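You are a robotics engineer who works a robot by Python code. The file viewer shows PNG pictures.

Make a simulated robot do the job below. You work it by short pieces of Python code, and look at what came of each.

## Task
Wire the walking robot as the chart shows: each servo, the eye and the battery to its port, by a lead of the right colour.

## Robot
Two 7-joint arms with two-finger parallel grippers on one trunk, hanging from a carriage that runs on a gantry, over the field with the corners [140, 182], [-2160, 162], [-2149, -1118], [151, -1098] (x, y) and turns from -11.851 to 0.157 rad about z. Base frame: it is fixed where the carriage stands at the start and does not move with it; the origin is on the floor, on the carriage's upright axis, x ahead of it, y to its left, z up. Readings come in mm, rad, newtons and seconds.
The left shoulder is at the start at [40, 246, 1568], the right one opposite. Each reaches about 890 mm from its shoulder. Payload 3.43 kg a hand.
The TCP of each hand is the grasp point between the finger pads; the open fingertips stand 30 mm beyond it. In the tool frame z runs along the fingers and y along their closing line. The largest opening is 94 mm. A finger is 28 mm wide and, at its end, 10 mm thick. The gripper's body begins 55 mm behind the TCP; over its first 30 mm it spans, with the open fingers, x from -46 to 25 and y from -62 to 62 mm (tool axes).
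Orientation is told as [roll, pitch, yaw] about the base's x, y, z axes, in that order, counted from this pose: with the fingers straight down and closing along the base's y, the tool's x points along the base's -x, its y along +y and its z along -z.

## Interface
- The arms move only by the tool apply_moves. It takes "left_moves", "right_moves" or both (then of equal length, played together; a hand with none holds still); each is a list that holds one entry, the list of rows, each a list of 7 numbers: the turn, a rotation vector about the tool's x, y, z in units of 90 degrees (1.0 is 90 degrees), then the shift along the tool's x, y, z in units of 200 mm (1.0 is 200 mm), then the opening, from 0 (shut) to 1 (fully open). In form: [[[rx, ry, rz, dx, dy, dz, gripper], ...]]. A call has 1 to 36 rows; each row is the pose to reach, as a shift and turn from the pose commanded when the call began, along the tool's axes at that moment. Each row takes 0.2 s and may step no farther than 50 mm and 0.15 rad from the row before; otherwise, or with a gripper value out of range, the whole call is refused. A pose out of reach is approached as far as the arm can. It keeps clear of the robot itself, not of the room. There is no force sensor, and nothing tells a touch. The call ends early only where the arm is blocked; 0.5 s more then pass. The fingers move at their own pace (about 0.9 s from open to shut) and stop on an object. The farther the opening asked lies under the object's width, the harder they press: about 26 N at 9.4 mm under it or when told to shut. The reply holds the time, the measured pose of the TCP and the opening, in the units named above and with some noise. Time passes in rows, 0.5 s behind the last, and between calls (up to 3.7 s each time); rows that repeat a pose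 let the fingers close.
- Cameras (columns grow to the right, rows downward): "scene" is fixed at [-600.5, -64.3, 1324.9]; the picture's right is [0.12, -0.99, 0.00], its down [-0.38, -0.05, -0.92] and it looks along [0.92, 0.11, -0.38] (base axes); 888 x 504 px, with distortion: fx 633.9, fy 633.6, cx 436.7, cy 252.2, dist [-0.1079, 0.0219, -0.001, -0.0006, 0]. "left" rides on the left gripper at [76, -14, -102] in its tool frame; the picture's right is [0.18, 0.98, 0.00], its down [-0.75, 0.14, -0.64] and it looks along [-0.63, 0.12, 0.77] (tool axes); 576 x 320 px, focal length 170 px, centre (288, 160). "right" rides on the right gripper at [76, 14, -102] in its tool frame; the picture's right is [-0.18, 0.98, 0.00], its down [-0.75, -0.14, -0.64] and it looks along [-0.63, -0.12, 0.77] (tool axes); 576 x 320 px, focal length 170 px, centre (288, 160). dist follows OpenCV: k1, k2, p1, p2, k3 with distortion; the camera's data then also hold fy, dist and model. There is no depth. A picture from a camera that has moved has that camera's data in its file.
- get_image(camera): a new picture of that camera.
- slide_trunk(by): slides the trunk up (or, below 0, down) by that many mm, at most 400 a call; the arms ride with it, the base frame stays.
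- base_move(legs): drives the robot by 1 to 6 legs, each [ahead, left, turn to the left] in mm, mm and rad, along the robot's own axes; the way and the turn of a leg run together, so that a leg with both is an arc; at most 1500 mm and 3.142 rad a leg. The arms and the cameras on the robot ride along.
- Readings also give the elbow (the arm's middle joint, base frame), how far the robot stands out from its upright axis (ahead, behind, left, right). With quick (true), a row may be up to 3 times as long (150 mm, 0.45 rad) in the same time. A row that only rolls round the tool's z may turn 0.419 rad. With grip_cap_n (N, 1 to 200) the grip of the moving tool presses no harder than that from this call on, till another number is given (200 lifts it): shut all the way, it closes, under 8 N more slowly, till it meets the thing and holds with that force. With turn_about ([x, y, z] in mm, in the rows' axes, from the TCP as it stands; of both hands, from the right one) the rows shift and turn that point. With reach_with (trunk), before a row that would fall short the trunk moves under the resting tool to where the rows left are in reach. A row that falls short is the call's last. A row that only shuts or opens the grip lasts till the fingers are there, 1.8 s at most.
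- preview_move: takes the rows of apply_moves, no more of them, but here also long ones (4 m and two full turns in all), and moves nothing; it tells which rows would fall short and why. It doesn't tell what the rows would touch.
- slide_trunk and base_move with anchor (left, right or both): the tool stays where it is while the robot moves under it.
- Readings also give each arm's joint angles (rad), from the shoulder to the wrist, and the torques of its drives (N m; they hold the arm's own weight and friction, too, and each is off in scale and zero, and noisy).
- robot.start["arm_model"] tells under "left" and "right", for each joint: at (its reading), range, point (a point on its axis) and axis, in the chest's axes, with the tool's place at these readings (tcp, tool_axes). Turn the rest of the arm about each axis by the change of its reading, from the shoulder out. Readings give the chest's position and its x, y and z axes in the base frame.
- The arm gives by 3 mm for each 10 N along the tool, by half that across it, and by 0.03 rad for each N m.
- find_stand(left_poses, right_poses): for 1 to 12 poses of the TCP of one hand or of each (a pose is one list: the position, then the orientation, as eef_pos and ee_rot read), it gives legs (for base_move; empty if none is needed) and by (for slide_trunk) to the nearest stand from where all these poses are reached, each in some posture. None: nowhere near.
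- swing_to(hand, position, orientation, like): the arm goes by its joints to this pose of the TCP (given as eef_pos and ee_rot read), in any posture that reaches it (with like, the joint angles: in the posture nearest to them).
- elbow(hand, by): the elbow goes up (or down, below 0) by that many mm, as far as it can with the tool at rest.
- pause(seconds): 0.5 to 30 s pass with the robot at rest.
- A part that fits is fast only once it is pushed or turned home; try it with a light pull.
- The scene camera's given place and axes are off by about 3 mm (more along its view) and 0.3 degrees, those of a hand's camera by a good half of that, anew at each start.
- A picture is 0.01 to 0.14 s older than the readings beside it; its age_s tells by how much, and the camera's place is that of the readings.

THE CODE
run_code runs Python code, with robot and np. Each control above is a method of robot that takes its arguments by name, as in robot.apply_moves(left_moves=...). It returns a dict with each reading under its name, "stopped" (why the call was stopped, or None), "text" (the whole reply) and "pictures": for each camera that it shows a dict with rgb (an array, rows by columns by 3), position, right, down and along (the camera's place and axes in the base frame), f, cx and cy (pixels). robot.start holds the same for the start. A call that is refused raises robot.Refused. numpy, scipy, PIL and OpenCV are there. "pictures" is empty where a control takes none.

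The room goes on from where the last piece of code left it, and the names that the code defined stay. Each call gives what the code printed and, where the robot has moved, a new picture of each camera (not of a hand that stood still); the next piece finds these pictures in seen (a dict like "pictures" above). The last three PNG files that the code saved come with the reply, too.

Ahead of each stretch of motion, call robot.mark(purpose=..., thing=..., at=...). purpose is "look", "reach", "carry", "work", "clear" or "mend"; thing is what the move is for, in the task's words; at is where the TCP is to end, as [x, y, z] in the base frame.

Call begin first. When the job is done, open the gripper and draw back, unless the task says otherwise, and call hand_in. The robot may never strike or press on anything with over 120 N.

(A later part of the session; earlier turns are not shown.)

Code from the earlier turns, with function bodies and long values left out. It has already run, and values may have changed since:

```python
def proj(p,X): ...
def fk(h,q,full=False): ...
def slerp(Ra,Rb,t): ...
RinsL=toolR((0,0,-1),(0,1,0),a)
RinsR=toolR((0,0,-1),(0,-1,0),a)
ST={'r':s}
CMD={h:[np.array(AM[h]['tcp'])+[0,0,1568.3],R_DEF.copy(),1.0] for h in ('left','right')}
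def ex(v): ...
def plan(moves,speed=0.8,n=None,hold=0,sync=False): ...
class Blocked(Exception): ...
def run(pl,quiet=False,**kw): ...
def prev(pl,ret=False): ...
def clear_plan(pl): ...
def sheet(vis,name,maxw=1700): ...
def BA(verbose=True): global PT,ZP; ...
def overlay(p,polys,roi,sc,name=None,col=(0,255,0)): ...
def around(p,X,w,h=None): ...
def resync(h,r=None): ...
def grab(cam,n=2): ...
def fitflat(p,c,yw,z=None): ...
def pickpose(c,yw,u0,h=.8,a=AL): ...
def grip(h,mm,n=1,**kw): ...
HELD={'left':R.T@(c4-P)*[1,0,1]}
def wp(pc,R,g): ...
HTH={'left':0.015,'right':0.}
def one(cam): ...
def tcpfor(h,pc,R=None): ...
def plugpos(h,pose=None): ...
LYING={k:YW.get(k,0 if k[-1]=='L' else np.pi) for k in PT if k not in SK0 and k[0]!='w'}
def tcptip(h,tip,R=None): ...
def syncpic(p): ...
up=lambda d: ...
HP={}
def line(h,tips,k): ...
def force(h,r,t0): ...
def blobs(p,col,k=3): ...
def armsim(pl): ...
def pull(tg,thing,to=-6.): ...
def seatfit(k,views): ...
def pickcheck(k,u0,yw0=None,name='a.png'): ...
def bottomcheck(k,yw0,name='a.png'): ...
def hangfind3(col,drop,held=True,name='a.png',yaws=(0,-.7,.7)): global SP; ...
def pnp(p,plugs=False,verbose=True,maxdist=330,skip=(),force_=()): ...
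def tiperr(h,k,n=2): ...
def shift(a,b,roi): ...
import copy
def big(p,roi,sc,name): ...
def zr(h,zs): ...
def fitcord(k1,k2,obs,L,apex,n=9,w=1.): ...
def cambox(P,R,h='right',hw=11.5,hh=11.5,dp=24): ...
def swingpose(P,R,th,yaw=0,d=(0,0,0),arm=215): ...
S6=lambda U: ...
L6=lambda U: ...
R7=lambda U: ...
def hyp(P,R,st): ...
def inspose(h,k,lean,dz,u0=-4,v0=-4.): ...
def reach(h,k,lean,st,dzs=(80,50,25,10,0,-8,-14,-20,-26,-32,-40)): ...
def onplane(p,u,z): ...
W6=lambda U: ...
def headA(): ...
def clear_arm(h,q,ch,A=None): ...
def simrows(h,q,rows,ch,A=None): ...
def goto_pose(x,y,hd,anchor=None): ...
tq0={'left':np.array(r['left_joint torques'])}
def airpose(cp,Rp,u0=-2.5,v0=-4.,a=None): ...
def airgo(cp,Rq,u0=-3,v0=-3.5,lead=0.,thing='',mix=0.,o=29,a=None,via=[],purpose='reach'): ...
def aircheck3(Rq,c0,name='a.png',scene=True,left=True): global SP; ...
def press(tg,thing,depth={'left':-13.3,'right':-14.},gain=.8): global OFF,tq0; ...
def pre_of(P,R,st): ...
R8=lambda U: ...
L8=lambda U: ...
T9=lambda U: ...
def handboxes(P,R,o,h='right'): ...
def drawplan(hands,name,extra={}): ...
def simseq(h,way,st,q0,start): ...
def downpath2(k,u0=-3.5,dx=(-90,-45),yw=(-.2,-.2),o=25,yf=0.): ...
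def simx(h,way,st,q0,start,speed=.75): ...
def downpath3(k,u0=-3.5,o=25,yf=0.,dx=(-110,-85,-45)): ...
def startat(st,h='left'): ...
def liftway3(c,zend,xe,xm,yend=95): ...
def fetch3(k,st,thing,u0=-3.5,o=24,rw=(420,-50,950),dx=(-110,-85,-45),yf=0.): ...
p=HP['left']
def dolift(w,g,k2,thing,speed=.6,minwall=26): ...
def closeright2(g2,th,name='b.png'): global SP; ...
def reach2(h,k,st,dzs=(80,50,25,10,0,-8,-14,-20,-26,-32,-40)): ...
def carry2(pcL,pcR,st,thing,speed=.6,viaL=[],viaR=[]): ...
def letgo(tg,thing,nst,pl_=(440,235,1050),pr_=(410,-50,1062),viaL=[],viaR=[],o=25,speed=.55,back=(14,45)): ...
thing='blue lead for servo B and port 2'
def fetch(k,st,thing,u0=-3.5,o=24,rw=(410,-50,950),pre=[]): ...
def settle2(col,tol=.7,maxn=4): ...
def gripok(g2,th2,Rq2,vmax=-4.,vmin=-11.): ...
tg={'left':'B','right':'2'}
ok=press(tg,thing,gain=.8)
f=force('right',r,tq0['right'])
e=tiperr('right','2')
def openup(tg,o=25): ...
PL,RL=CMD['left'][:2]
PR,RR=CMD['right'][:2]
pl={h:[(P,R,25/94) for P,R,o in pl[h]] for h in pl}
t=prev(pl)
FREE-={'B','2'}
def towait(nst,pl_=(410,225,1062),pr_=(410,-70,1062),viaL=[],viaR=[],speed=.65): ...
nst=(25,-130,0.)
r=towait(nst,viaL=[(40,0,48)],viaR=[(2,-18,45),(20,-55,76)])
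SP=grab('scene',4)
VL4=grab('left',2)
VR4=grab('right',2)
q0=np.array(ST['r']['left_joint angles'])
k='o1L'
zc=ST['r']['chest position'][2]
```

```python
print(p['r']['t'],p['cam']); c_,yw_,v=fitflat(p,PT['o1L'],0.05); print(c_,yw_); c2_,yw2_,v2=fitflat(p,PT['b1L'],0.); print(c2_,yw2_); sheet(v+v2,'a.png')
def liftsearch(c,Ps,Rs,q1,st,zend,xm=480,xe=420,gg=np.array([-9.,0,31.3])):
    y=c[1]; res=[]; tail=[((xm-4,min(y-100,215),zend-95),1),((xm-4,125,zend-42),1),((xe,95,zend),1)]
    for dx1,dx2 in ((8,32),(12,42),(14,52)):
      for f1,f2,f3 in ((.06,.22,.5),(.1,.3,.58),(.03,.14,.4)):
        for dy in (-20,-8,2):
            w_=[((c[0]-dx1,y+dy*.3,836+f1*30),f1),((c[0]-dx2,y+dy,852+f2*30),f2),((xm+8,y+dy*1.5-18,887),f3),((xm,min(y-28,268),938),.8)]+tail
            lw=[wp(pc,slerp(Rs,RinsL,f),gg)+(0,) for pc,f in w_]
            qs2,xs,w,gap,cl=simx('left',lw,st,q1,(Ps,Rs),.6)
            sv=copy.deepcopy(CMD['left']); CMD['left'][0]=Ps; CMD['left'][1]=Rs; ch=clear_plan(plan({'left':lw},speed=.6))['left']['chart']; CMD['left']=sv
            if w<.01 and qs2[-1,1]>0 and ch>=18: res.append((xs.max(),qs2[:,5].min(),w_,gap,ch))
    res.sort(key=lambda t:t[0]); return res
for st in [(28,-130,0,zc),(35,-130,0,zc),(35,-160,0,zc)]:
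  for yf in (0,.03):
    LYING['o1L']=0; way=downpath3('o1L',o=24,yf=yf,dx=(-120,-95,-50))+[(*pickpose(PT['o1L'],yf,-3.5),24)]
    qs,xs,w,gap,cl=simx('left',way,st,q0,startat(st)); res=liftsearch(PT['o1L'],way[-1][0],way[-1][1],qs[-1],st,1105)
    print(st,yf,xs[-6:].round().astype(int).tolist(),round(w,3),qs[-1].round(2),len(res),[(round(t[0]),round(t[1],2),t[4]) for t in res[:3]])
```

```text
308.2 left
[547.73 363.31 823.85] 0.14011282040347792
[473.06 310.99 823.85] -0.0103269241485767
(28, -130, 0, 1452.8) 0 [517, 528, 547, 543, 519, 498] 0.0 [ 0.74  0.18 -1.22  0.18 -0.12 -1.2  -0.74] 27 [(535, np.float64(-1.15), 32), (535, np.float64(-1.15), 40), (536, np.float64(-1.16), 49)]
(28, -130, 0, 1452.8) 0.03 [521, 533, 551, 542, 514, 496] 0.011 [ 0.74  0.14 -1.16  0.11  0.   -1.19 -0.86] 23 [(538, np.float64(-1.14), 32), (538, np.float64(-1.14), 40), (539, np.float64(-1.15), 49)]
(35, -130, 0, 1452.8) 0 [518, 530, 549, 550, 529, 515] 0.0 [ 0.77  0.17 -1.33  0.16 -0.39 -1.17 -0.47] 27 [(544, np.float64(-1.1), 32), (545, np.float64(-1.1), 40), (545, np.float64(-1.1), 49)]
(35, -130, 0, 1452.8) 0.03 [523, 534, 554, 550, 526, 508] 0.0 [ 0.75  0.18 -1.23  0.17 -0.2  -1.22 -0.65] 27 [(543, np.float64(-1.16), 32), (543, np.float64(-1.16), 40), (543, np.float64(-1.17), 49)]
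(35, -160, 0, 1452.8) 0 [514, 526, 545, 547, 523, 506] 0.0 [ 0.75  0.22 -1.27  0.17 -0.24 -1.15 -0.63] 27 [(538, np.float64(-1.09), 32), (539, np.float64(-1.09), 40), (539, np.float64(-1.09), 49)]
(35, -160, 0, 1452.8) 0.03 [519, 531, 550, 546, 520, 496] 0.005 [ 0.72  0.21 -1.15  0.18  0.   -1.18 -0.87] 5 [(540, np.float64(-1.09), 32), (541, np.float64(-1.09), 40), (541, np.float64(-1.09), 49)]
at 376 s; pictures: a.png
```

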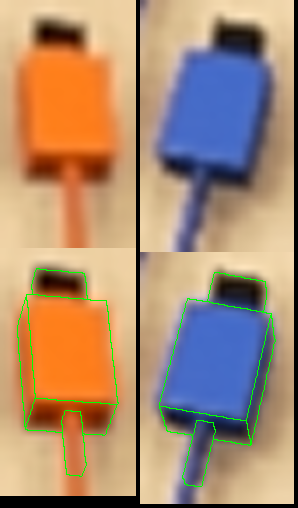

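```python
PT['o1L']=c_; LYING['o1L']=0.
def downpath4(k,u0=-3.5,o=26,yf=-.06,dx=(-120,-95,-48),hz=22,sx=-2.):
    Pf,Rf=pickpose(PT[k]+[sx,0,0],yf,u0); P=Pf+[0,-3,hz]; y=PT[k][1]
    return [((P[0]+dx[0],min(y-45,255),965),slerp(Rf,RinsL,.8),o+3),((P[0]+dx[1],min(y-38,292),920),slerp(Rf,RinsL,.42),o),((P[0]+dx[2],P[1]-10,P[2]+14),slerp(Rf,RinsL,.1),o),(P,Rf,o)]
for st in [(32,-130,0,zc),(38,-130,0,zc),(44,-130,0,zc),(38,-160,0,zc),(46,-160,0,zc)]:
  for yf in (-.06,):
    way=downpath4('o1L',yf=yf); qs,xs,w,gap,cl=simx('left',way,st,q0,startat(st))
    Pb,Rb=pickpose(PT['o1L']+[-3,0,0],.04,-3.5); qb,xb,wb,_,_=simx('left',[(Pb+up(8),slerp(way[-1][1],Rb,.6),26),(Pb,Rb,26)],st,qs[-1],way[-1],.33)
    res=liftsearch(PT['o1L']+[-3,0,0],Pb,Rb,qb[-1],st,1105)
    print(st,xs[-5:].round().astype(int).tolist(),xb.round(),round(w,3),round(wb,3),qb[-1].round(2),len(res),[(round(t[0]),round(t[1],2),t[4]) for t in res[:2]],clear_plan({'left':[(a,b,.3) for a,b,c in way]}))
```

```text
(32, -130, 0, 1452.8) [507, 518, 533, 543, 539] [535. 527. 515. 499.] 0.0 0.0 [ 0.73  0.17 -1.17  0.18 -0.06 -1.23 -0.8 ] 27 [(537, np.float64(-1.21), 27), (537, np.float64(-1.21), 35)] {'left': {'table': 23, 'wallx': 26, 'wally': 206, 'sill': 276, 'walker': 117, 'chart': 45}}
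(38, -130, 0, 1452.8) [508, 520, 535, 547, 545] [541. 534. 524. 516.] 0.0 0.0 [ 0.76  0.17 -1.27  0.16 -0.34 -1.2  -0.51] 27 [(548, np.float64(-1.13), 30), (549, np.float64(-1.13), 38)] {'left': {'table': 23, 'wallx': 26, 'wally': 206, 'sill': 276, 'walker': 117, 'chart': 45}}
(44, -130, 0, 1452.8) [509, 521, 536, 550, 550] [547. 541. 532. 526.] 0.0 0.0 [ 0.78  0.16 -1.34  0.13 -0.48 -1.16 -0.37] 27 [(552, np.float64(-1.08), 30), (553, np.float64(-1.08), 38)] {'left': {'table': 23, 'wallx': 26, 'wally': 206, 'sill': 276, 'walker': 117, 'chart': 45}}
(38, -160, 0, 1452.8) [504, 516, 531, 544, 542] [538. 529. 517. 505.] 0.0 0.0 [ 0.73  0.22 -1.2   0.17 -0.16 -1.18 -0.71] 27 [(541, np.float64(-1.13), 30), (541, np.float64(-1.13), 38)] {'left': {'table': 23, 'wallx': 26, 'wally': 206, 'sill': 276, 'walker': 117, 'chart': 45}}
(46, -160, 0, 1452.8) [505, 517, 533, 548, 549] [546. 538. 529. 522.] 0.0 0.0 [ 0.77  0.21 -1.33  0.14 -0.42 -1.14 -0.43] 27 [(551, np.float64(-1.05), 30), (551, np.float64(-1.05), 38)] {'left': {'table': 23, 'wallx': 26, 'wally': 206, 'sill': 276, 'walker': 117, 'chart': 45}}
at 376 s; pictures: none, as the robot has not moved
```

```python
thing='orange lead for servo C and port 5'; k='o1L'
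robot.mark(purpose='reach',thing=thing,at=pickpose(PT[k],.04,-3.5)[0].tolist())
r=goto_pose(35,-130,0.); print(r['robot x, y, heading'])
pl=plan({'left':downpath4(k),'right':[((420,-50,950),RinsR,32)]},speed=.68); t=prev(pl); a=armsim(pl); cl=clear_plan(pl); ca=simrows('left',np.array(ST['r']['left_joint angles']),pl['left'],ST['r']['chest position'])[1]; print(cl,a,ca,t)
if 'every row' not in t or 'short' in t or a['left'][2]<78 or min(cl['left'].values())<12 or min(cl['right'].values())<12 or ca['wallx']<24: raise Blocked('plan')
r=run(pl); print('reaches x',r['stands out'][0]+r['robot x, y, heading'][0]); Pp,Rp_=pickcheck(k,-3.5,yw0=.14)
```

```text
left [ 428.7  227.6 1065.2] err [0.19 0.83 1.52] rot err [0. 0. 1.] open 24.7 q [1.152, 1.365, -1.569, 1.838, -0.972, 0.286, 0.45] el [171.7, 443.9, 1413.2]
right [ 427.5  -68.5 1061.5] err [-1.93 -0.63  1.3 ] rot err [ 6. -3. -2.] open 31.5 q [1.023, 0.414, -1.417, 1.808, -1.061, -0.335, 1.138] el [360.0, -479.6, 1289.0]
t 378.3 chest [43.4, -129.1, 1451.0] stopped None
[[1.0, 0.0032, 0.0002], [-0.0032, 1.0, -0.0001], [-0.0002, 0.0001, 1.0]]
[47.6, -129.1, 0.004]
{'left': {'table': 23, 'wallx': 26, 'wally': 206, 'sill': 276, 'walker': 117, 'chart': 45}, 'right': {'table': 98, 'wallx': 140, 'wally': 608, 'sill': 78, 'walker': 136, 'chart': 422}} {'left': ([0.88, 0.14, -1.94, 0.2, -1.07, -0.79, 0.32], [338.0, 136.0, 1226.0], 149), 'right': ([0.88, 0.33, -1.54, 1.55, -0.83, -0.36, 0.89], [340.0, -453.0, 1241.0], 175)} {'table': 77, 'wallx': 24, 'wally': 71, 'sill': 152, 'walker': 172, 'chart': 168} every row is in reach
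left [542.6 338.7 870.9] err [-1.78  0.83  0.72] rot err [-0. -2. -7.] open 26.8 q [0.89, 0.166, -1.934, 0.264, -1.086, -0.813, 0.349] el [340.8, 144.1, 1229.8]
right [418.1 -49.3 950.1] err [-1.9  0.7  0.1] rot err [-2. -5.  0.] open 31.5 q [0.867, 0.325, -1.522, 1.557, -0.834, -0.375, 0.88] el [337.2, -454.1, 1238.2]
t 383.6 chest [43.8, -129.0, 1450.6] stopped None
reaches x 608.4
left pnp [ 0. -0.  0.  0.  0.  0.]  []
o1L [547.79 362.3  823.85] 0.138 move [  7.87   1.85 -22.18]
at 384 s; pictures: scene, right, left, a.png
```

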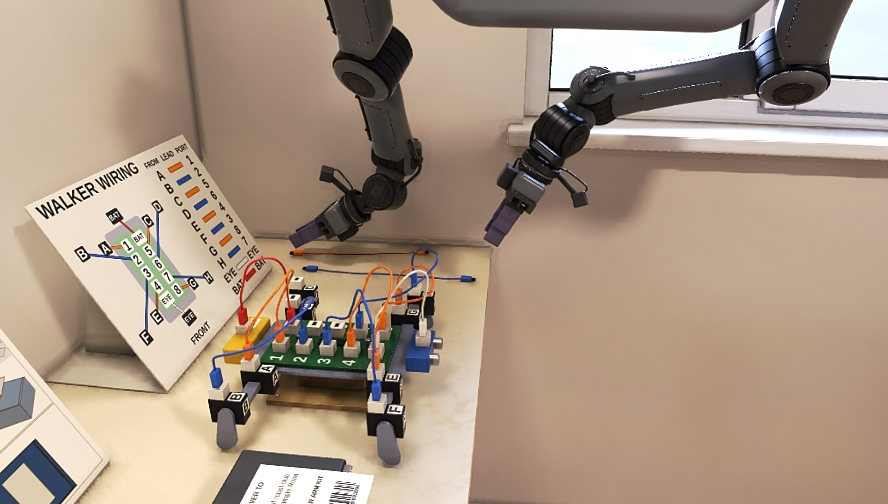

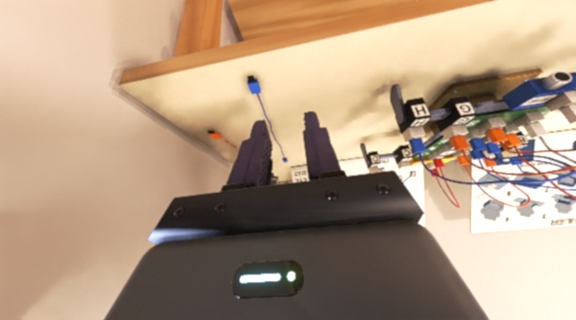

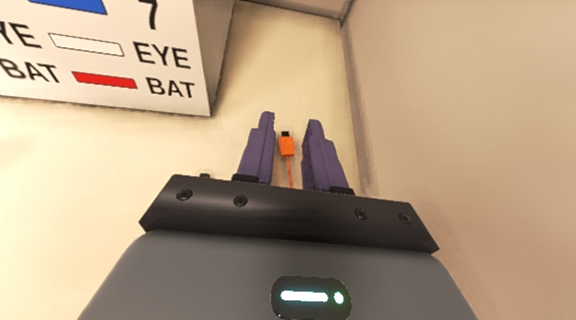

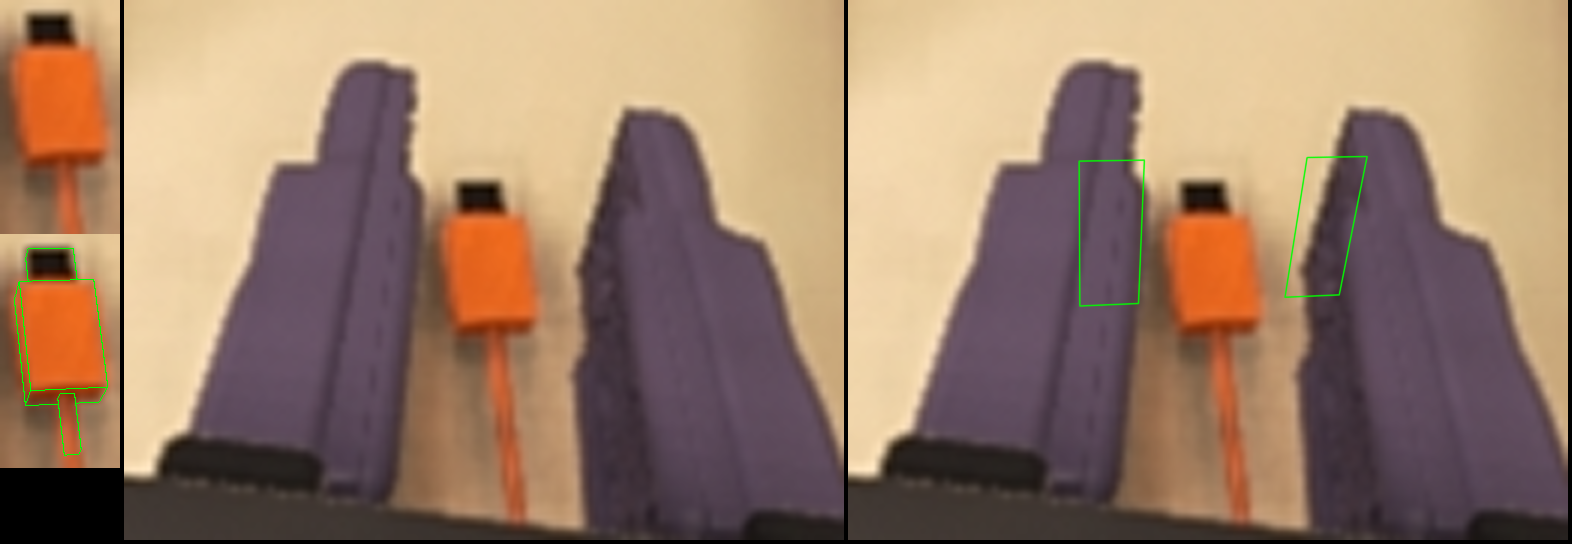

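```python
syncpic(HP['left']); c_=ST['r']['chest position']; st=(c_[0],c_[1],.003,c_[2]); q1=np.array(ST['r']['left_joint angles']); P0,R0,o=CMD['left']
Pb,Rb=pickpose(PT['o1L']+[-2.2,0,0],.045,-3.0)
pl=plan({'left':[(Pb+up(8)+[-1,0,0],slerp(R0,Rb,.6),o*94),(Pb+up(.5),Rb,o*94)]},speed=.3); pl['left']=[(P,R,o) for P,R,_ in pl['left']]+[(Pb,Rb,o)]
qs,cl,w,pts=simrows('left',q1,pl['left'],c_); t=prev(pl); print(t,cl,w,qs[-1].round(2),[(fk('left',q,True)[2]+c_)[4:6,0].round().tolist() for q in qs],clear_plan(pl))
assert 'every row' in t and cl['wallx']>=20
robot.mark(purpose='reach',thing=thing,at=Pb.tolist()); r=run(pl,quiet=True); print('reaches x',r['stands out'][0]+r['robot x, y, heading'][0],r['left_joint angles'])
LYING['o1L']=.14; c,g=bottomcheck('o1L',.14); r=grip('left',0); print('opening',r['left_opening']); resync('left')
p=grab('left',3); sheet([overlay(p,[],around(p,p['tp'][0]+p['tp'][1]@[0,0,20],40,35),9)],'b.png')
```

```text
every row is in reach {'table': 55, 'wallx': 24, 'wally': 321, 'sill': 156, 'walker': 202, 'chart': 163} 8.076908022241267e-05 [ 0.78  0.16 -1.33  0.13 -0.48 -1.17 -0.37] [[550.0, 536.0], [545.0, 542.0], [540.0, 547.0], [533.0, 552.0], [529.0, 555.0], [528.0, 555.0]] {'left': {'table': 1, 'wallx': 17, 'wally': 211, 'sill': 318, 'walker': 201, 'chart': 56}}
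reaches x 611.4 [0.766, 0.18, -1.286, 0.176, -0.417, -1.21, -0.44]
c1 height -0.07 u0 -3.14 side 2.49 yaw diff 0.08 g [-9.12  2.49 31.05]
opening 13.0
at 386 s; pictures: scene, left, a.png, b.png
```

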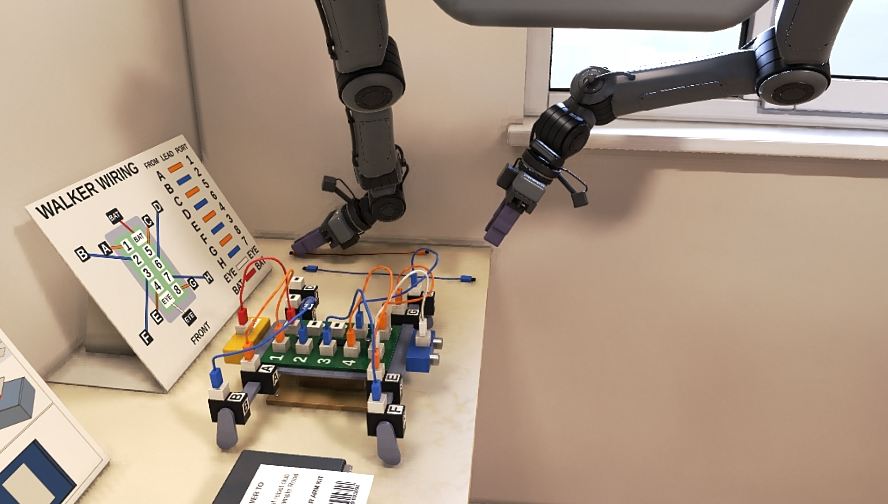

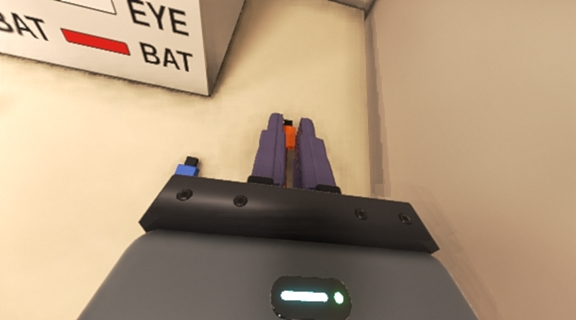

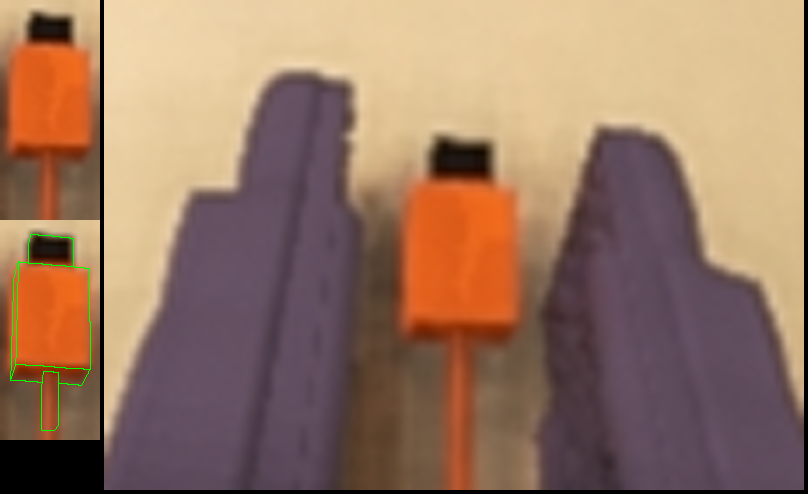

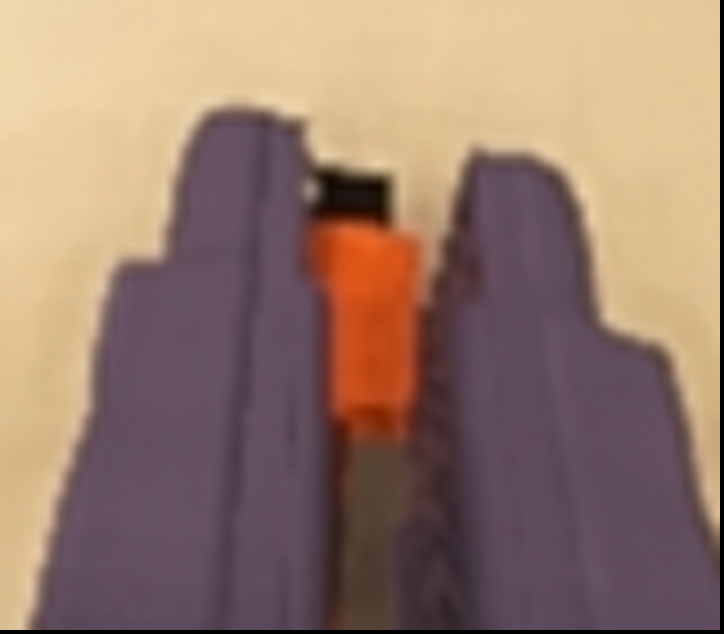

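```python
Ps,Rs=CMD['left'][:2]; q1=np.array(ST['r']['left_joint angles']); gg=(g+[.5,0,.4])*[1,0,1]; c0=Ps+Rs@gg
res=liftsearch(c0,Ps,Rs,q1,st,1105,xm=488,xe=420,gg=gg)
for t in res[:6]: print(round(t[0]),round(t[1],2),[(np.round(a).tolist(),b) for a,b in t[2]][:4],round(t[3]),t[4])
best_=[t for t in res if t[0]<res[0][0]+2.5]; w=max(best_,key=lambda t:t[4])[2]; print(w)
r=dolift(w,g,'o1R',thing,minwall=20)
```

```text
549 -1.16 [([531.0, 363.0, 837.0], 0.03), ([493.0, 364.0, 856.0], 0.14), ([496.0, 347.0, 887.0], 0.4), ([488, 268, 938], 0.8)] 119 32
549 -1.17 [([531.0, 360.0, 837.0], 0.03), ([493.0, 354.0, 856.0], 0.14), ([496.0, 332.0, 887.0], 0.4), ([488, 268, 938], 0.8)] 119 40
549 -1.17 [([531.0, 363.0, 838.0], 0.06), ([493.0, 364.0, 859.0], 0.22), ([496.0, 347.0, 887.0], 0.5), ([488, 268, 938], 0.8)] 119 31
549 -1.17 [([531.0, 356.0, 837.0], 0.03), ([493.0, 342.0, 856.0], 0.14), ([496.0, 314.0, 887.0], 0.4), ([488, 268, 938], 0.8)] 119 49
550 -1.16 [([533.0, 363.0, 837.0], 0.03), ([503.0, 364.0, 856.0], 0.14), ([496.0, 347.0, 887.0], 0.4), ([488, 268, 938], 0.8)] 119 37
550 -1.17 [([531.0, 360.0, 838.0], 0.06), ([493.0, 354.0, 859.0], 0.22), ([496.0, 332.0, 887.0], 0.5), ([488, 268, 938], 0.8)] 119 38
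[((np.float64(533.4326746710403), np.float64(355.9617901866434), 836.9), 0.03), ((np.float64(503.43267467104033), np.float64(341.9617901866434), 856.2), 0.14), ((496, np.float64(313.9617901866434), 887), 0.4), ((488, 268, 938), 0.8), ((484, 215, 1010), 1), ((484, 125, 1063), 1), ((420, 95, 1105), 1)]
31 {'left': {'table': 5, 'wallx': 20, 'wally': 179, 'sill': 183, 'walker': 165, 'chart': 54}} {'left': ([0.69, 1.19, -0.82, 2.09, -1.28, 0.09, 0.75], [192.0, 424.0, 1352.0], 119)} every row is in reach
arm clearance {'table': 62, 'wallx': 25, 'wally': 89, 'sill': 187, 'walker': 203, 'chart': 153}
left [ 420.8  119.2 1129.1] err [0.8  1.01 1.18] rot err [ 2. -3.  6.] open 13.0 q [0.794, 1.227, -0.949, 2.103, -1.218, 0.103, 0.77] el [193.3, 429.5, 1365.8]
t 392.8 chest [43.8, -129.1, 1450.5] stopped None
at 393 s; pictures: scene, left
```

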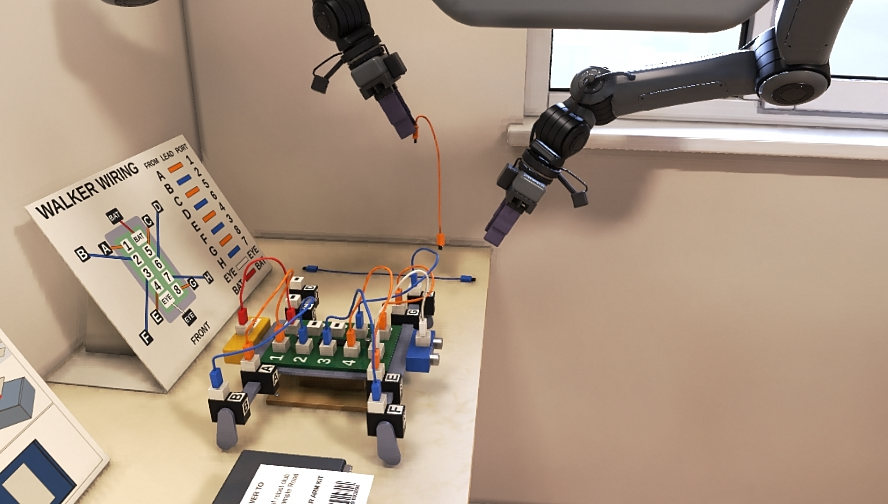

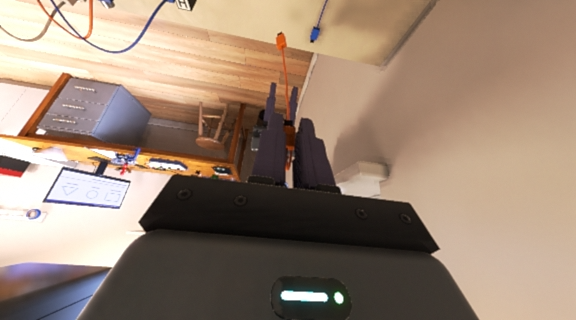

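```python
settle2('o'); cp,Rq=hangfind3('o',186,yaws=(0,-.7,.7),name='b.png'); print(cp,HELD,HTH)
```

```text
[20.1  19.52 19.37 19.38] 397.0
left held [-8.41 -0.16 31.14] th -0.006 tip [ 0.1  -0.16 46.09] sd [0.17 0.14 0.2  0.02] 10.0
  try 0 12.6 [432.82  60.65 919.97] yaw -0.04 u [ 0.02  0.   -1.  ]
  try -0.7 11.9 [431.88  60.33 919.37] yaw -1.16 u [-0.01 -0.   -1.  ]
  try 0.7 8.3 [432.68  60.38 918.85] yaw 0.85 u [-0.03 -0.02 -1.  ]
[432.68  60.38 918.85] {'left': array([-8.41, -0.16, 31.14]), 'right': array([-3.66,  0.15, 28.88])} {'left': np.float64(-0.006371872851523509), 'right': -0.025}
at 397 s; pictures: scene, b.png
```

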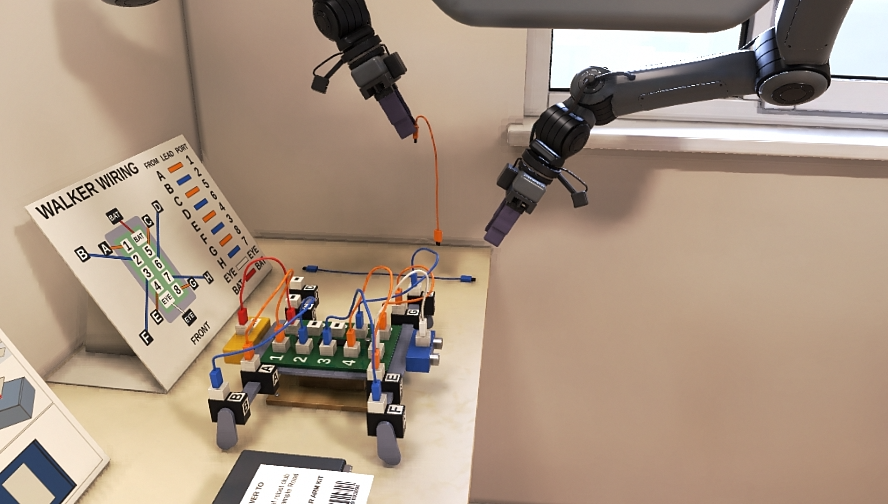

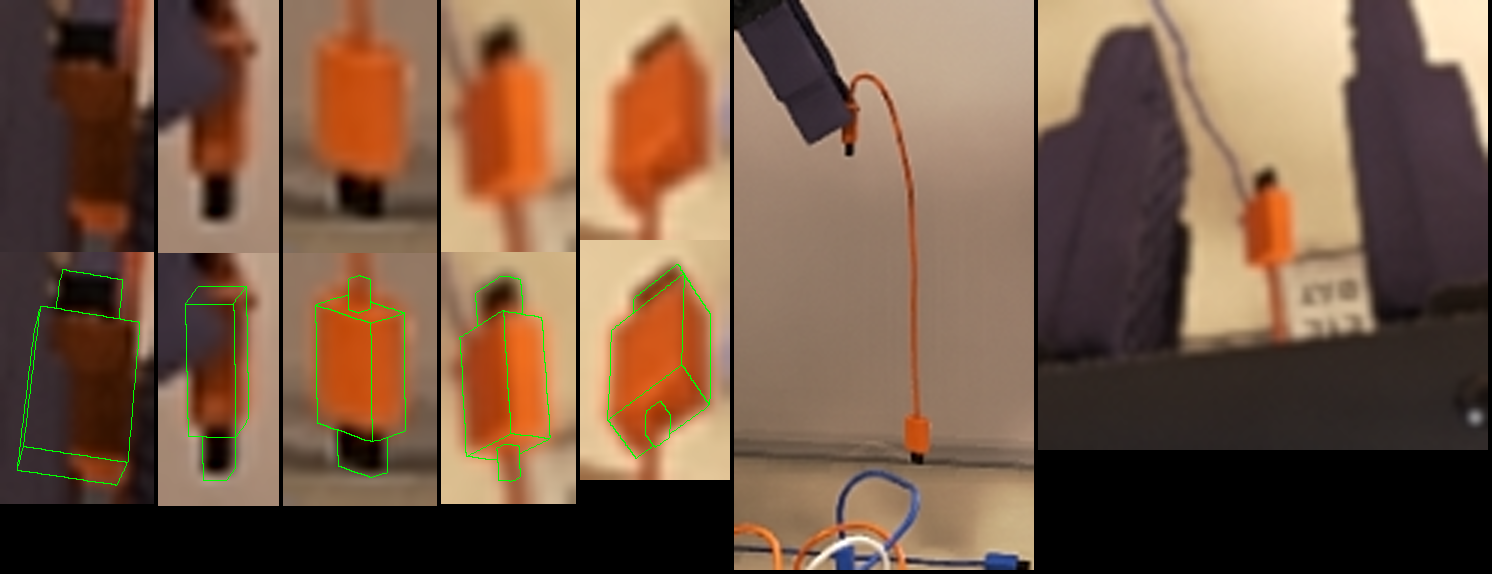

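```python
resync('right'); P_,R_=airpose(cp,Rq,-3.8,-5); pl=plan({'right':[(P_+Rq[:,2]*30+up(2),R_,31),(P_+Rq[:,2]*8,R_,29),(P_,R_,29)]},speed=.5)
qs,ca,w,pts=simrows('right',np.array(ST['r']['right_joint angles']),pl['right'],ST['r']['chest position']); print(ca,w,qs[-1].round(2),pts[3:].round(),clear_plan(pl),prev(pl),len(pl['right']))
print([np.round(a[0]).tolist() for a in pl['right']])
for q in qs[::2]: print((fk('right',q,True)[2]+ST['r']['chest position'])[4:6].round().tolist())
```

```text
{'table': 199, 'wallx': 31, 'wally': 543, 'sill': -15, 'walker': 225, 'chart': 409} 0.01959982547105956 [ 1.26 -0.37 -2.3   0.74 -0.67  0.71  0.58] [[ 370. -230. 1338.]
 [ 499.  -30. 1180.]
 [ 521.  -15. 1107.]
 [ 499.    2. 1059.]] {'right': {'table': 87, 'wallx': 32, 'wally': 480, 'sill': 22, 'walker': 136, 'chart': 316}} every row is in reach 17
[[421.0, -49.0, 950.0], [429.0, -49.0, 950.0], [438.0, -47.0, 950.0], [446.0, -44.0, 949.0], [452.0, -41.0, 949.0], [457.0, -36.0, 949.0], [461.0, -31.0, 948.0], [464.0, -24.0, 948.0], [466.0, -18.0, 947.0], [468.0, -10.0, 947.0], [469.0, -2.0, 946.0], [470.0, 6.0, 945.0], [470.0, 15.0, 945.0], [470.0, 24.0, 944.0], [466.0, 34.0, 942.0], [451.0, 45.0, 941.0], [447.0, 49.0, 941.0]]
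[[444.0, -197.0, 1169.0], [422.0, -145.0, 1114.0]]
[[470.0, -190.0, 1173.0], [450.0, -142.0, 1114.0]]
[[495.0, -176.0, 1177.0], [477.0, -133.0, 1114.0]]
[[515.0, -156.0, 1180.0], [499.0, -119.0, 1113.0]]
[[530.0, -130.0, 1183.0], [516.0, -101.0, 1112.0]]
[[541.0, -99.0, 1185.0], [529.0, -78.0, 1110.0]]
[[544.0, -59.0, 1186.0], [540.0, -53.0, 1108.0]]
[[512.0, -46.0, 1178.0], [540.0, -30.0, 1107.0]]
[[499.0, -31.0, 1180.0], [521.0, -17.0, 1107.0]]
at 397 s; pictures: scene
```

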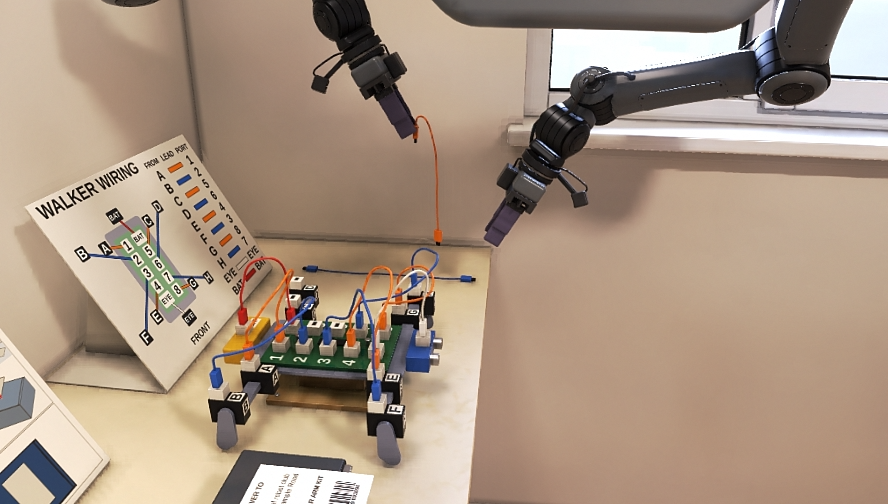

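```python
SP=grab('scene',3); Lp=grab('left',2); Rp=grab('right',2)
from PIL import Image
Image.fromarray(np.clip(SP['rgb'],0,255).astype(np.uint8)).resize((1776,1008),Image.LANCZOS).save('s.png')
im=np.vstack([np.clip(Lp['rgb'],0,255),np.clip(Rp['rgb'],0,255)]).astype(np.uint8)
Image.fromarray(im).resize((1152,1280),Image.LANCZOS).save('h.png')
r=ST['r']; print({k:v for k,v in r.items() if k not in('pictures','text')})
print(cp,Rq)
```

```text
{'stopped': None, 't': 397.0, 'left_eef_pos': [420.2, 119.2, 1128.9], 'left_ee_rot': [0.003, -0.522, -1.566], 'left_opening': 13.0, 'left_joint angles': [0.794, 1.225, -0.949, 2.101, -1.22, 0.103, 0.77], 'left_joint torques': [12.13, 8.25, 8.62, 2.61, 0.77, 0.36, 0.02], 'left_elbow': [195.9, 430.3, 1368.4], 'right_eef_pos': [418.2, -49.5, 950.0], 'right_ee_rot': [-0.006, -0.522, 1.574], 'right_opening': 31.5, 'right_joint angles': [0.867, 0.325, -1.522, 1.557, -0.834, -0.375, 0.88], 'right_joint torques': [15.49, -2.11, 7.7, 4.8, 0.57, 0.14, 0.1], 'right_elbow': [338.7, -452.7, 1237.0], 'trunk travel left (down, up)': [-606.0, 175.0], 'robot x, y, heading': [45.4, -126.4, 0.003], 'stands out': [461.0, 94.0, 635.0, 391.0], 'chest position': [43.8, -129.1, 1450.5], 'chest axes': [[1.0, 0.0031, 0.0], [-0.0031, 1.0, 0.0], [0.0, 0.0, 1.0]]}
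[432.68  60.38 918.85] [[-0.66 -0.03  0.75]
 [-0.75 -0.02 -0.66]
 [ 0.04 -1.   -0.01]]
at 397 s; pictures: s.png, h.png
```

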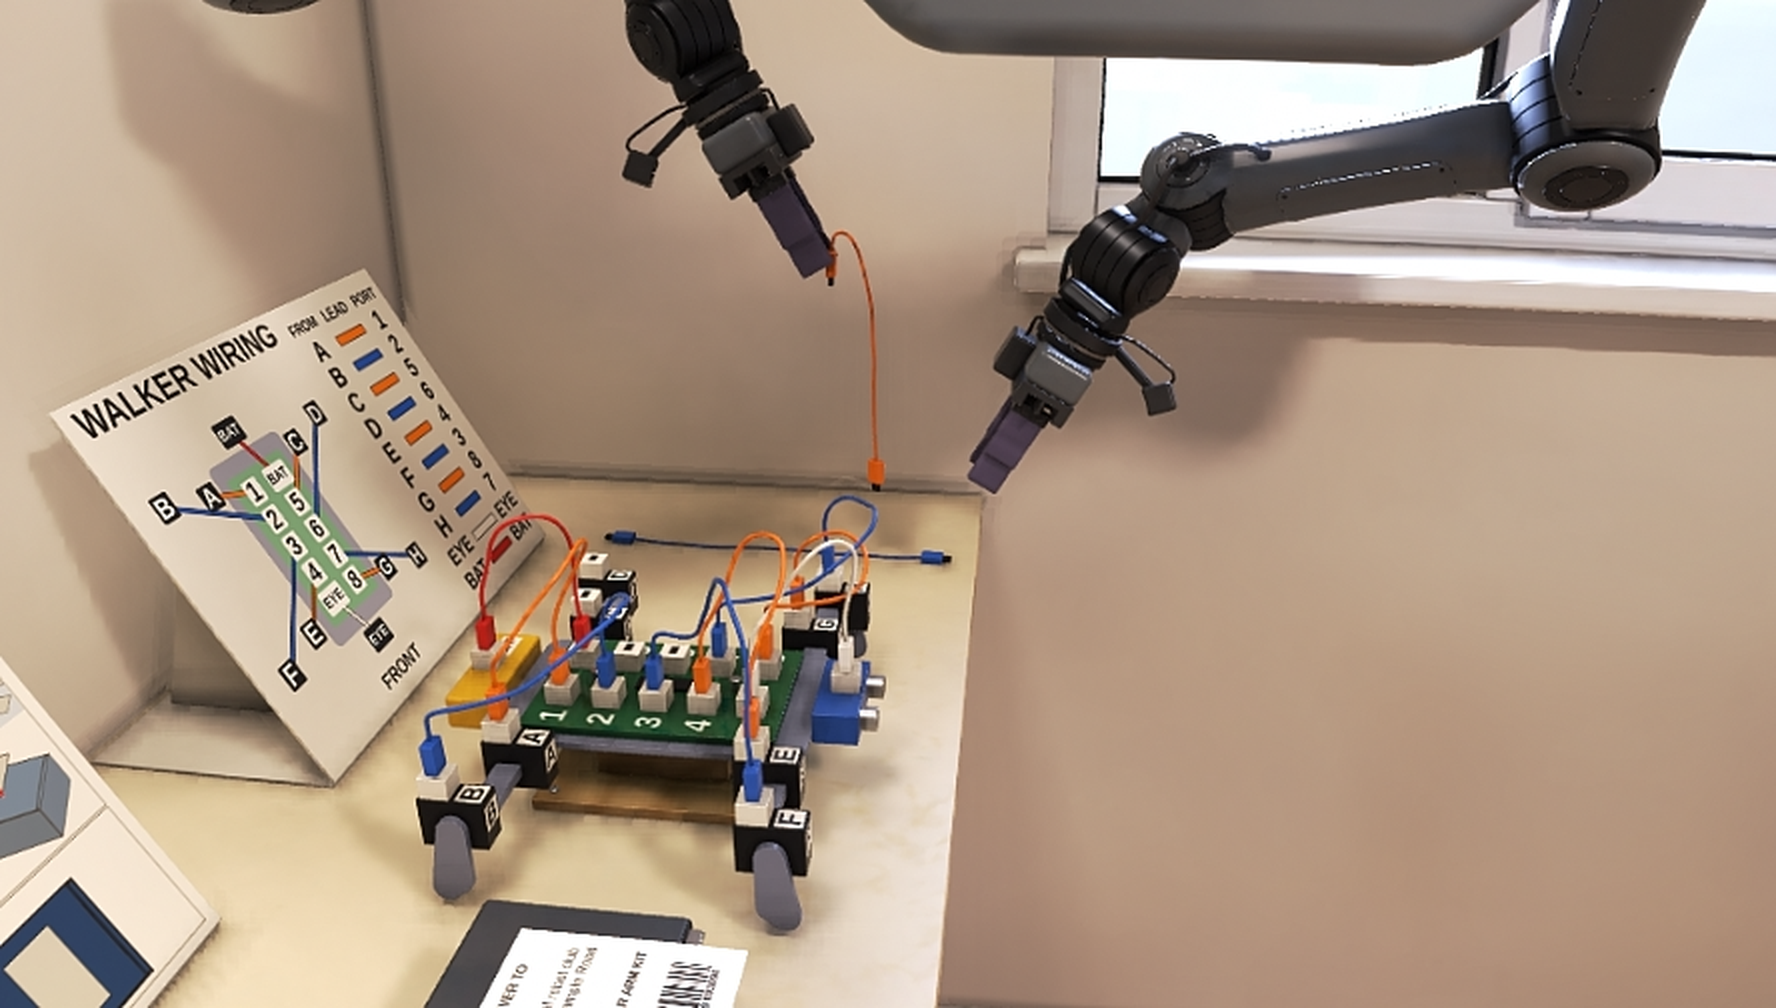

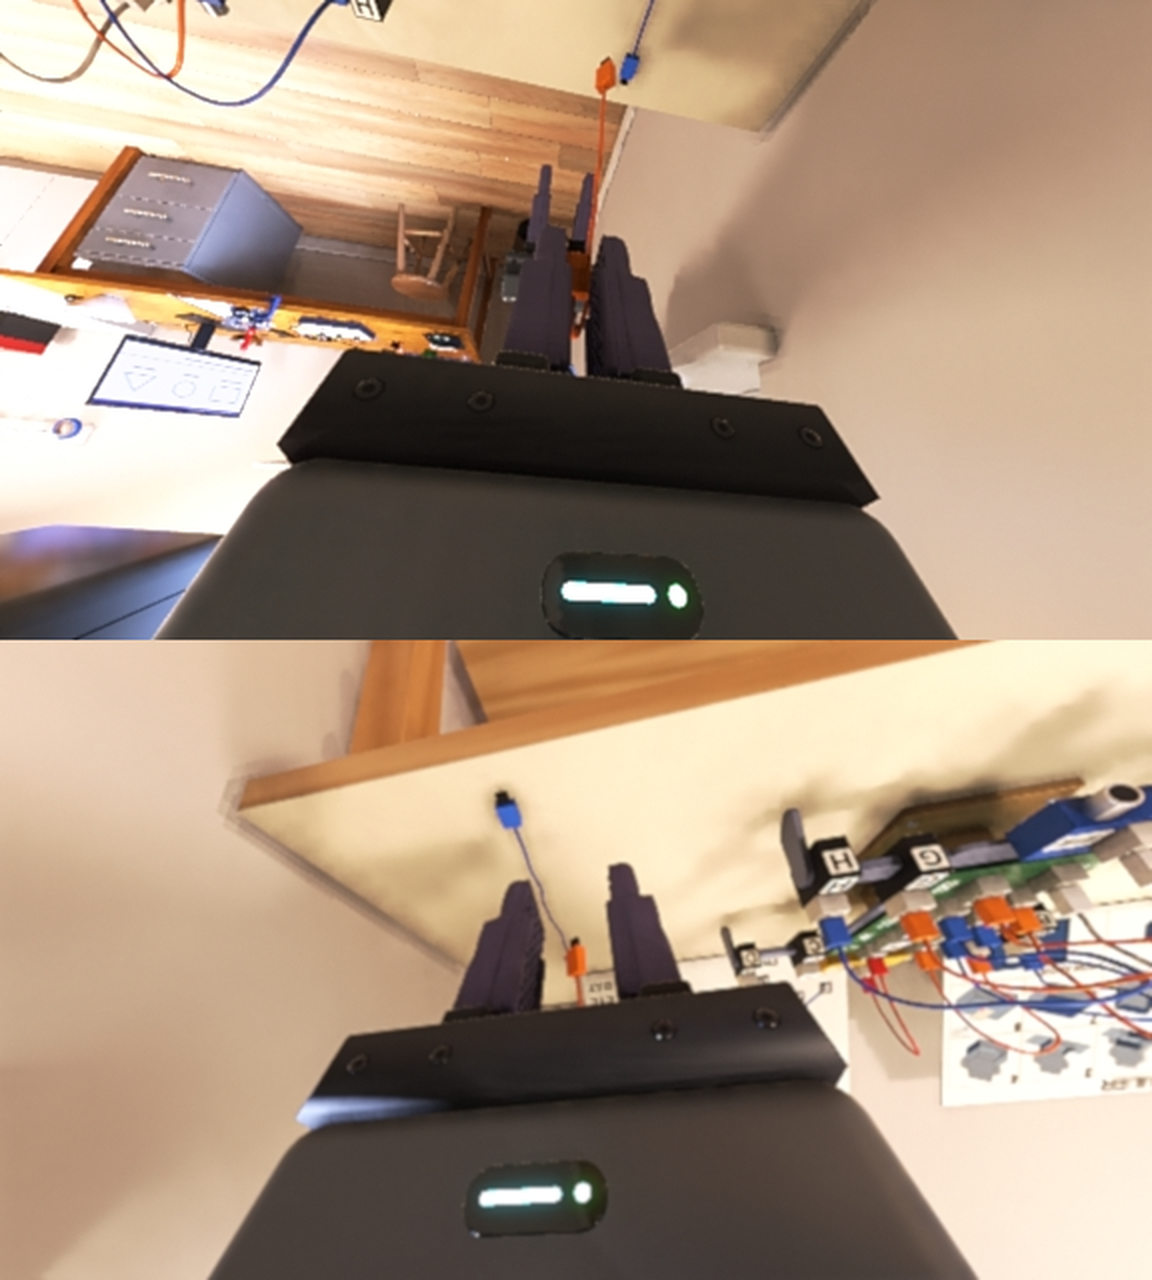

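```python
resync('left'); resync('right')
PL,RL,oL=CMD['left']; pcl=plugpos('left'); print(PL,pcl,cp-pcl)
for psi in (-.45,-.6,-.75):
  for tx,ty in ((421,89),(400,89),(400,110)):
    H=ex([0,0,psi]); pc=np.array([tx,ty,pcl[2]]); P,R=tcpfor('left',pc,H@RL)
    pl=plan({'left':[(P,R,0)]},speed=.4); t=prev(pl)
    qs,cl,w,pts=simrows('left',np.array(ST['r']['left_joint angles']),pl['left'],ST['r']['chest position'])
    c2p=pc+H@(cp-pcl); Rq2=H@Rq; Pa,Ra=airpose(c2p,Rq2,-3.8,-5)
    pr=plan({'right':[(Pa+Rq2[:,2]*30+up(2),Ra,31),(Pa+Rq2[:,2]*8,Ra,29),(Pa,Ra,29)]},speed=.5)
    qr,clr,wr,ptr=simrows('right',np.array(ST['r']['right_joint angles']),pr['right'],ST['r']['chest position'])
    print(psi,tx,ty,len(pl['left']),t[:40],qs[-1].round(2),{k:round(v) for k,v in cl.items()},round(w,3),armsim(pl)['left'][2],'| R',c2p.round(),qr[-1].round(2),{k:round(v) for k,v in clr.items()},round(wr,3),prev(pr)[:30])
```

```text
[ 420.33  119.21 1128.11] [ 420.33   96.41 1105.29] [  12.34  -36.03 -186.44]
-0.45 421 89 11 every row is in reach [ 1.03  1.05 -1.14  1.9  -1.44  0.23  0.35] {'table': 385, 'wallx': 99, 'wally': 86, 'sill': 257, 'walker': 324, 'chart': 216} 0.0 185 | R [416.  51. 919.] [ 0.99 -0.05 -1.61  1.06 -0.97 -0.03  0.57] {'table': 197, 'wallx': 78, 'wally': 572, 'sill': 41, 'walker': 202, 'chart': 433} 0.0 every row is in reach
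-0.45 400 89 11 every row is in reach [ 0.96  1.09 -1.07  1.98 -1.44  0.22  0.38] {'table': 385, 'wallx': 120, 'wally': 86, 'sill': 265, 'walker': 323, 'chart': 216} 0.0 185 | R [395.  51. 919.] [ 0.96 -0.01 -1.61  1.15 -0.97 -0.09  0.61] {'table': 197, 'wallx': 96, 'wally': 572, 'sill': 61, 'walker': 186, 'chart': 433} 0.0 every row is in reach
-0.45 400 110 11 every row is in reach [ 0.96  1.13 -1.08  1.97 -1.44  0.24  0.33] {'table': 385, 'wallx': 121, 'wally': 85, 'sill': 281, 'walker': 323, 'chart': 219} 0.0 185 | R [395.  72. 919.] [ 0.97 -0.08 -1.61  1.07 -0.96 -0.08  0.6 ] {'table': 197, 'wallx': 97, 'wally': 551, 'sill': 61, 'walker': 181, 'chart': 415} 0.0 every row is in reach
-0.6 421 89 14 every row is in reach [ 1.19  1.01 -1.33  1.85 -1.44  0.3   0.22] {'table': 385, 'wallx': 83, 'wally': 86, 'sill': 248, 'walker': 324, 'chart': 216} 0.0 185 | R [411.  52. 919.] [ 0.94  0.02 -1.57  1.19 -0.92 -0.16  0.71] {'table': 197, 'wallx': 99, 'wally': 576, 'sill': 64, 'walker': 190, 'chart': 437} 0.0 every row is in reach
-0.6 400 89 14 every row is in reach [ 1.13  1.05 -1.27  1.93 -1.44  0.28  0.25] {'table': 385, 'wallx': 103, 'wally': 86, 'sill': 255, 'walker': 324, 'chart': 216} 0.0 185 | R [390.  52. 919.] [ 0.91  0.04 -1.58  1.26 -0.92 -0.21  0.74] {'table': 197, 'wallx': 118, 'wally': 576, 'sill': 82, 'walker': 175, 'chart': 437} 0.0 every row is in reach
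-0.6 400 110 14 every row is in reach [ 1.15  1.09 -1.3   1.92 -1.44  0.3   0.2 ] {'table': 385, 'wallx': 103, 'wally': 85, 'sill': 271, 'walker': 324, 'chart': 218} 0.0 185 | R [390.  73. 919.] [ 0.91 -0.02 -1.58  1.19 -0.91 -0.21  0.74] {'table': 197, 'wallx': 118, 'wally': 555, 'sill': 82, 'walker': 169, 'chart': 418} 0.0 every row is in reach
-0.75 421 89 17 every row is in reach [ 1.33  0.96 -1.49  1.8  -1.44  0.36  0.09] {'table': 385, 'wallx': 68, 'wally': 86, 'sill': 238, 'walker': 324, 'chart': 216} 0.0 185 | R [405.  54. 919.] [ 0.89  0.06 -1.55  1.29 -0.87 -0.29  0.83] {'table': 197, 'wallx': 124, 'wally': 577, 'sill': 86, 'walker': 178, 'chart': 438} 0.0 every row is in reach
-0.75 400 89 17 every row is in reach [ 1.28  1.   -1.45  1.89 -1.44  0.33  0.13] {'table': 385, 'wallx': 88, 'wally': 86, 'sill': 245, 'walker': 324, 'chart': 216} 0.0 185 | R [384.  54. 919.] [ 0.86  0.08 -1.56  1.36 -0.86 -0.34  0.86] {'table': 197, 'wallx': 137, 'wally': 577, 'sill': 99, 'walker': 164, 'chart': 438} 0.0 every row is in reach
-0.75 400 110 17 every row is in reach [ 1.31  1.04 -1.49  1.87 -1.44  0.35  0.07] {'table': 385, 'wallx': 88, 'wally': 86, 'sill': 261, 'walker': 324, 'chart': 218} 0.0 185 | R [384.  75. 919.] [ 0.86  0.02 -1.56  1.29 -0.86 -0.33  0.86] {'table': 197, 'wallx': 137, 'wally': 556, 'sill': 99, 'walker': 158, 'chart': 419} 0.0 every row is in reach
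at 397 s; pictures: scene
```

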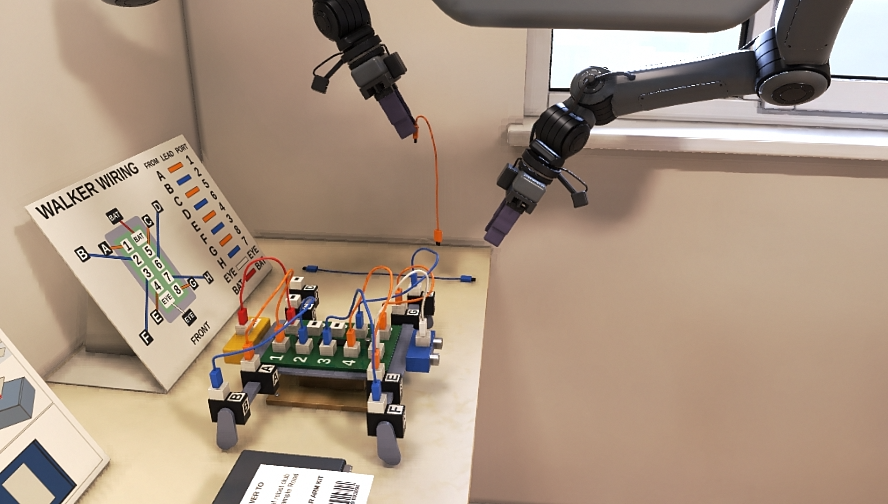

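```python
thing='orange lead for servo C and port 5'
psi=-.55; H=ex([0,0,psi]); pc=np.array([402,94,pcl[2]]); P,R=tcpfor('left',pc,H@RL)
pl=plan({'left':[(P,R,0)]},speed=.42); t=prev(pl); print(t,len(pl['left']))
assert 'every row' in t
robot.mark(purpose='carry',thing=thing,at=P.tolist()); r=run(pl); print(r['left_joint angles'],r['left_elbow'])
cpred=pc+H@(cp-pcl); Rpred=H@Rq
xs=[]
for i in range(3):
    p=one('scene'); b=min(blobs(p,'o'),key=lambda b:np.linalg.norm(b[0]-proj(p,cpred)[0])); print(b[0],proj(p,cpred)[0]); break
```

```text
every row is in reach 12
left [ 414.1  113.3 1127.9] err [ 0.18 -0.14 -0.21] rot err [-3. -3. -5.] open 13.0 q [1.166, 1.086, -1.335, 1.943, -1.374, 0.286, 0.281] el [254.5, 400.9, 1390.2]
t 399.9 chest [44.1, -128.9, 1456.3] stopped None
[1.166, 1.086, -1.335, 1.943, -1.374, 0.286, 0.281] [254.5, 400.9, 1390.2]
[437.86 242.03] [437.32 244.65]
at 400 s; pictures: scene, left
```

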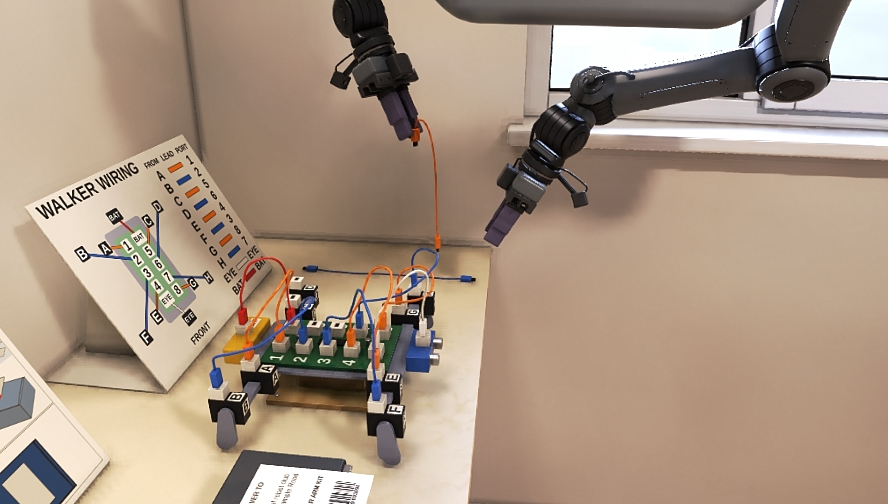

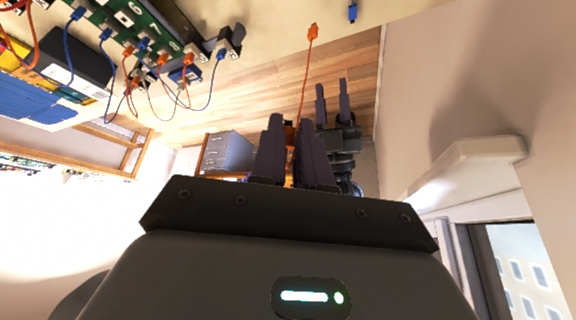

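```python
cp,Rq=hangfind3('o',186,held=False,yaws=(0,.3,.7),name='b.png'); print(cpred,cp)
```

```text
try 0 8.7 [401.71  58.65 917.96] yaw 0.29 u [ 0.01  0.01 -1.  ]
  try 0.3 8.8 [401.72  58.69 917.99] yaw 0.3 u [ 0.01  0.01 -1.  ]
  try 0.7 8.8 [401.72  58.66 917.97] yaw 0.3 u [ 0.01  0.01 -1.  ]
[393.69  56.83 918.85] [401.71  58.65 917.96]
at 401 s; pictures: b.png
```

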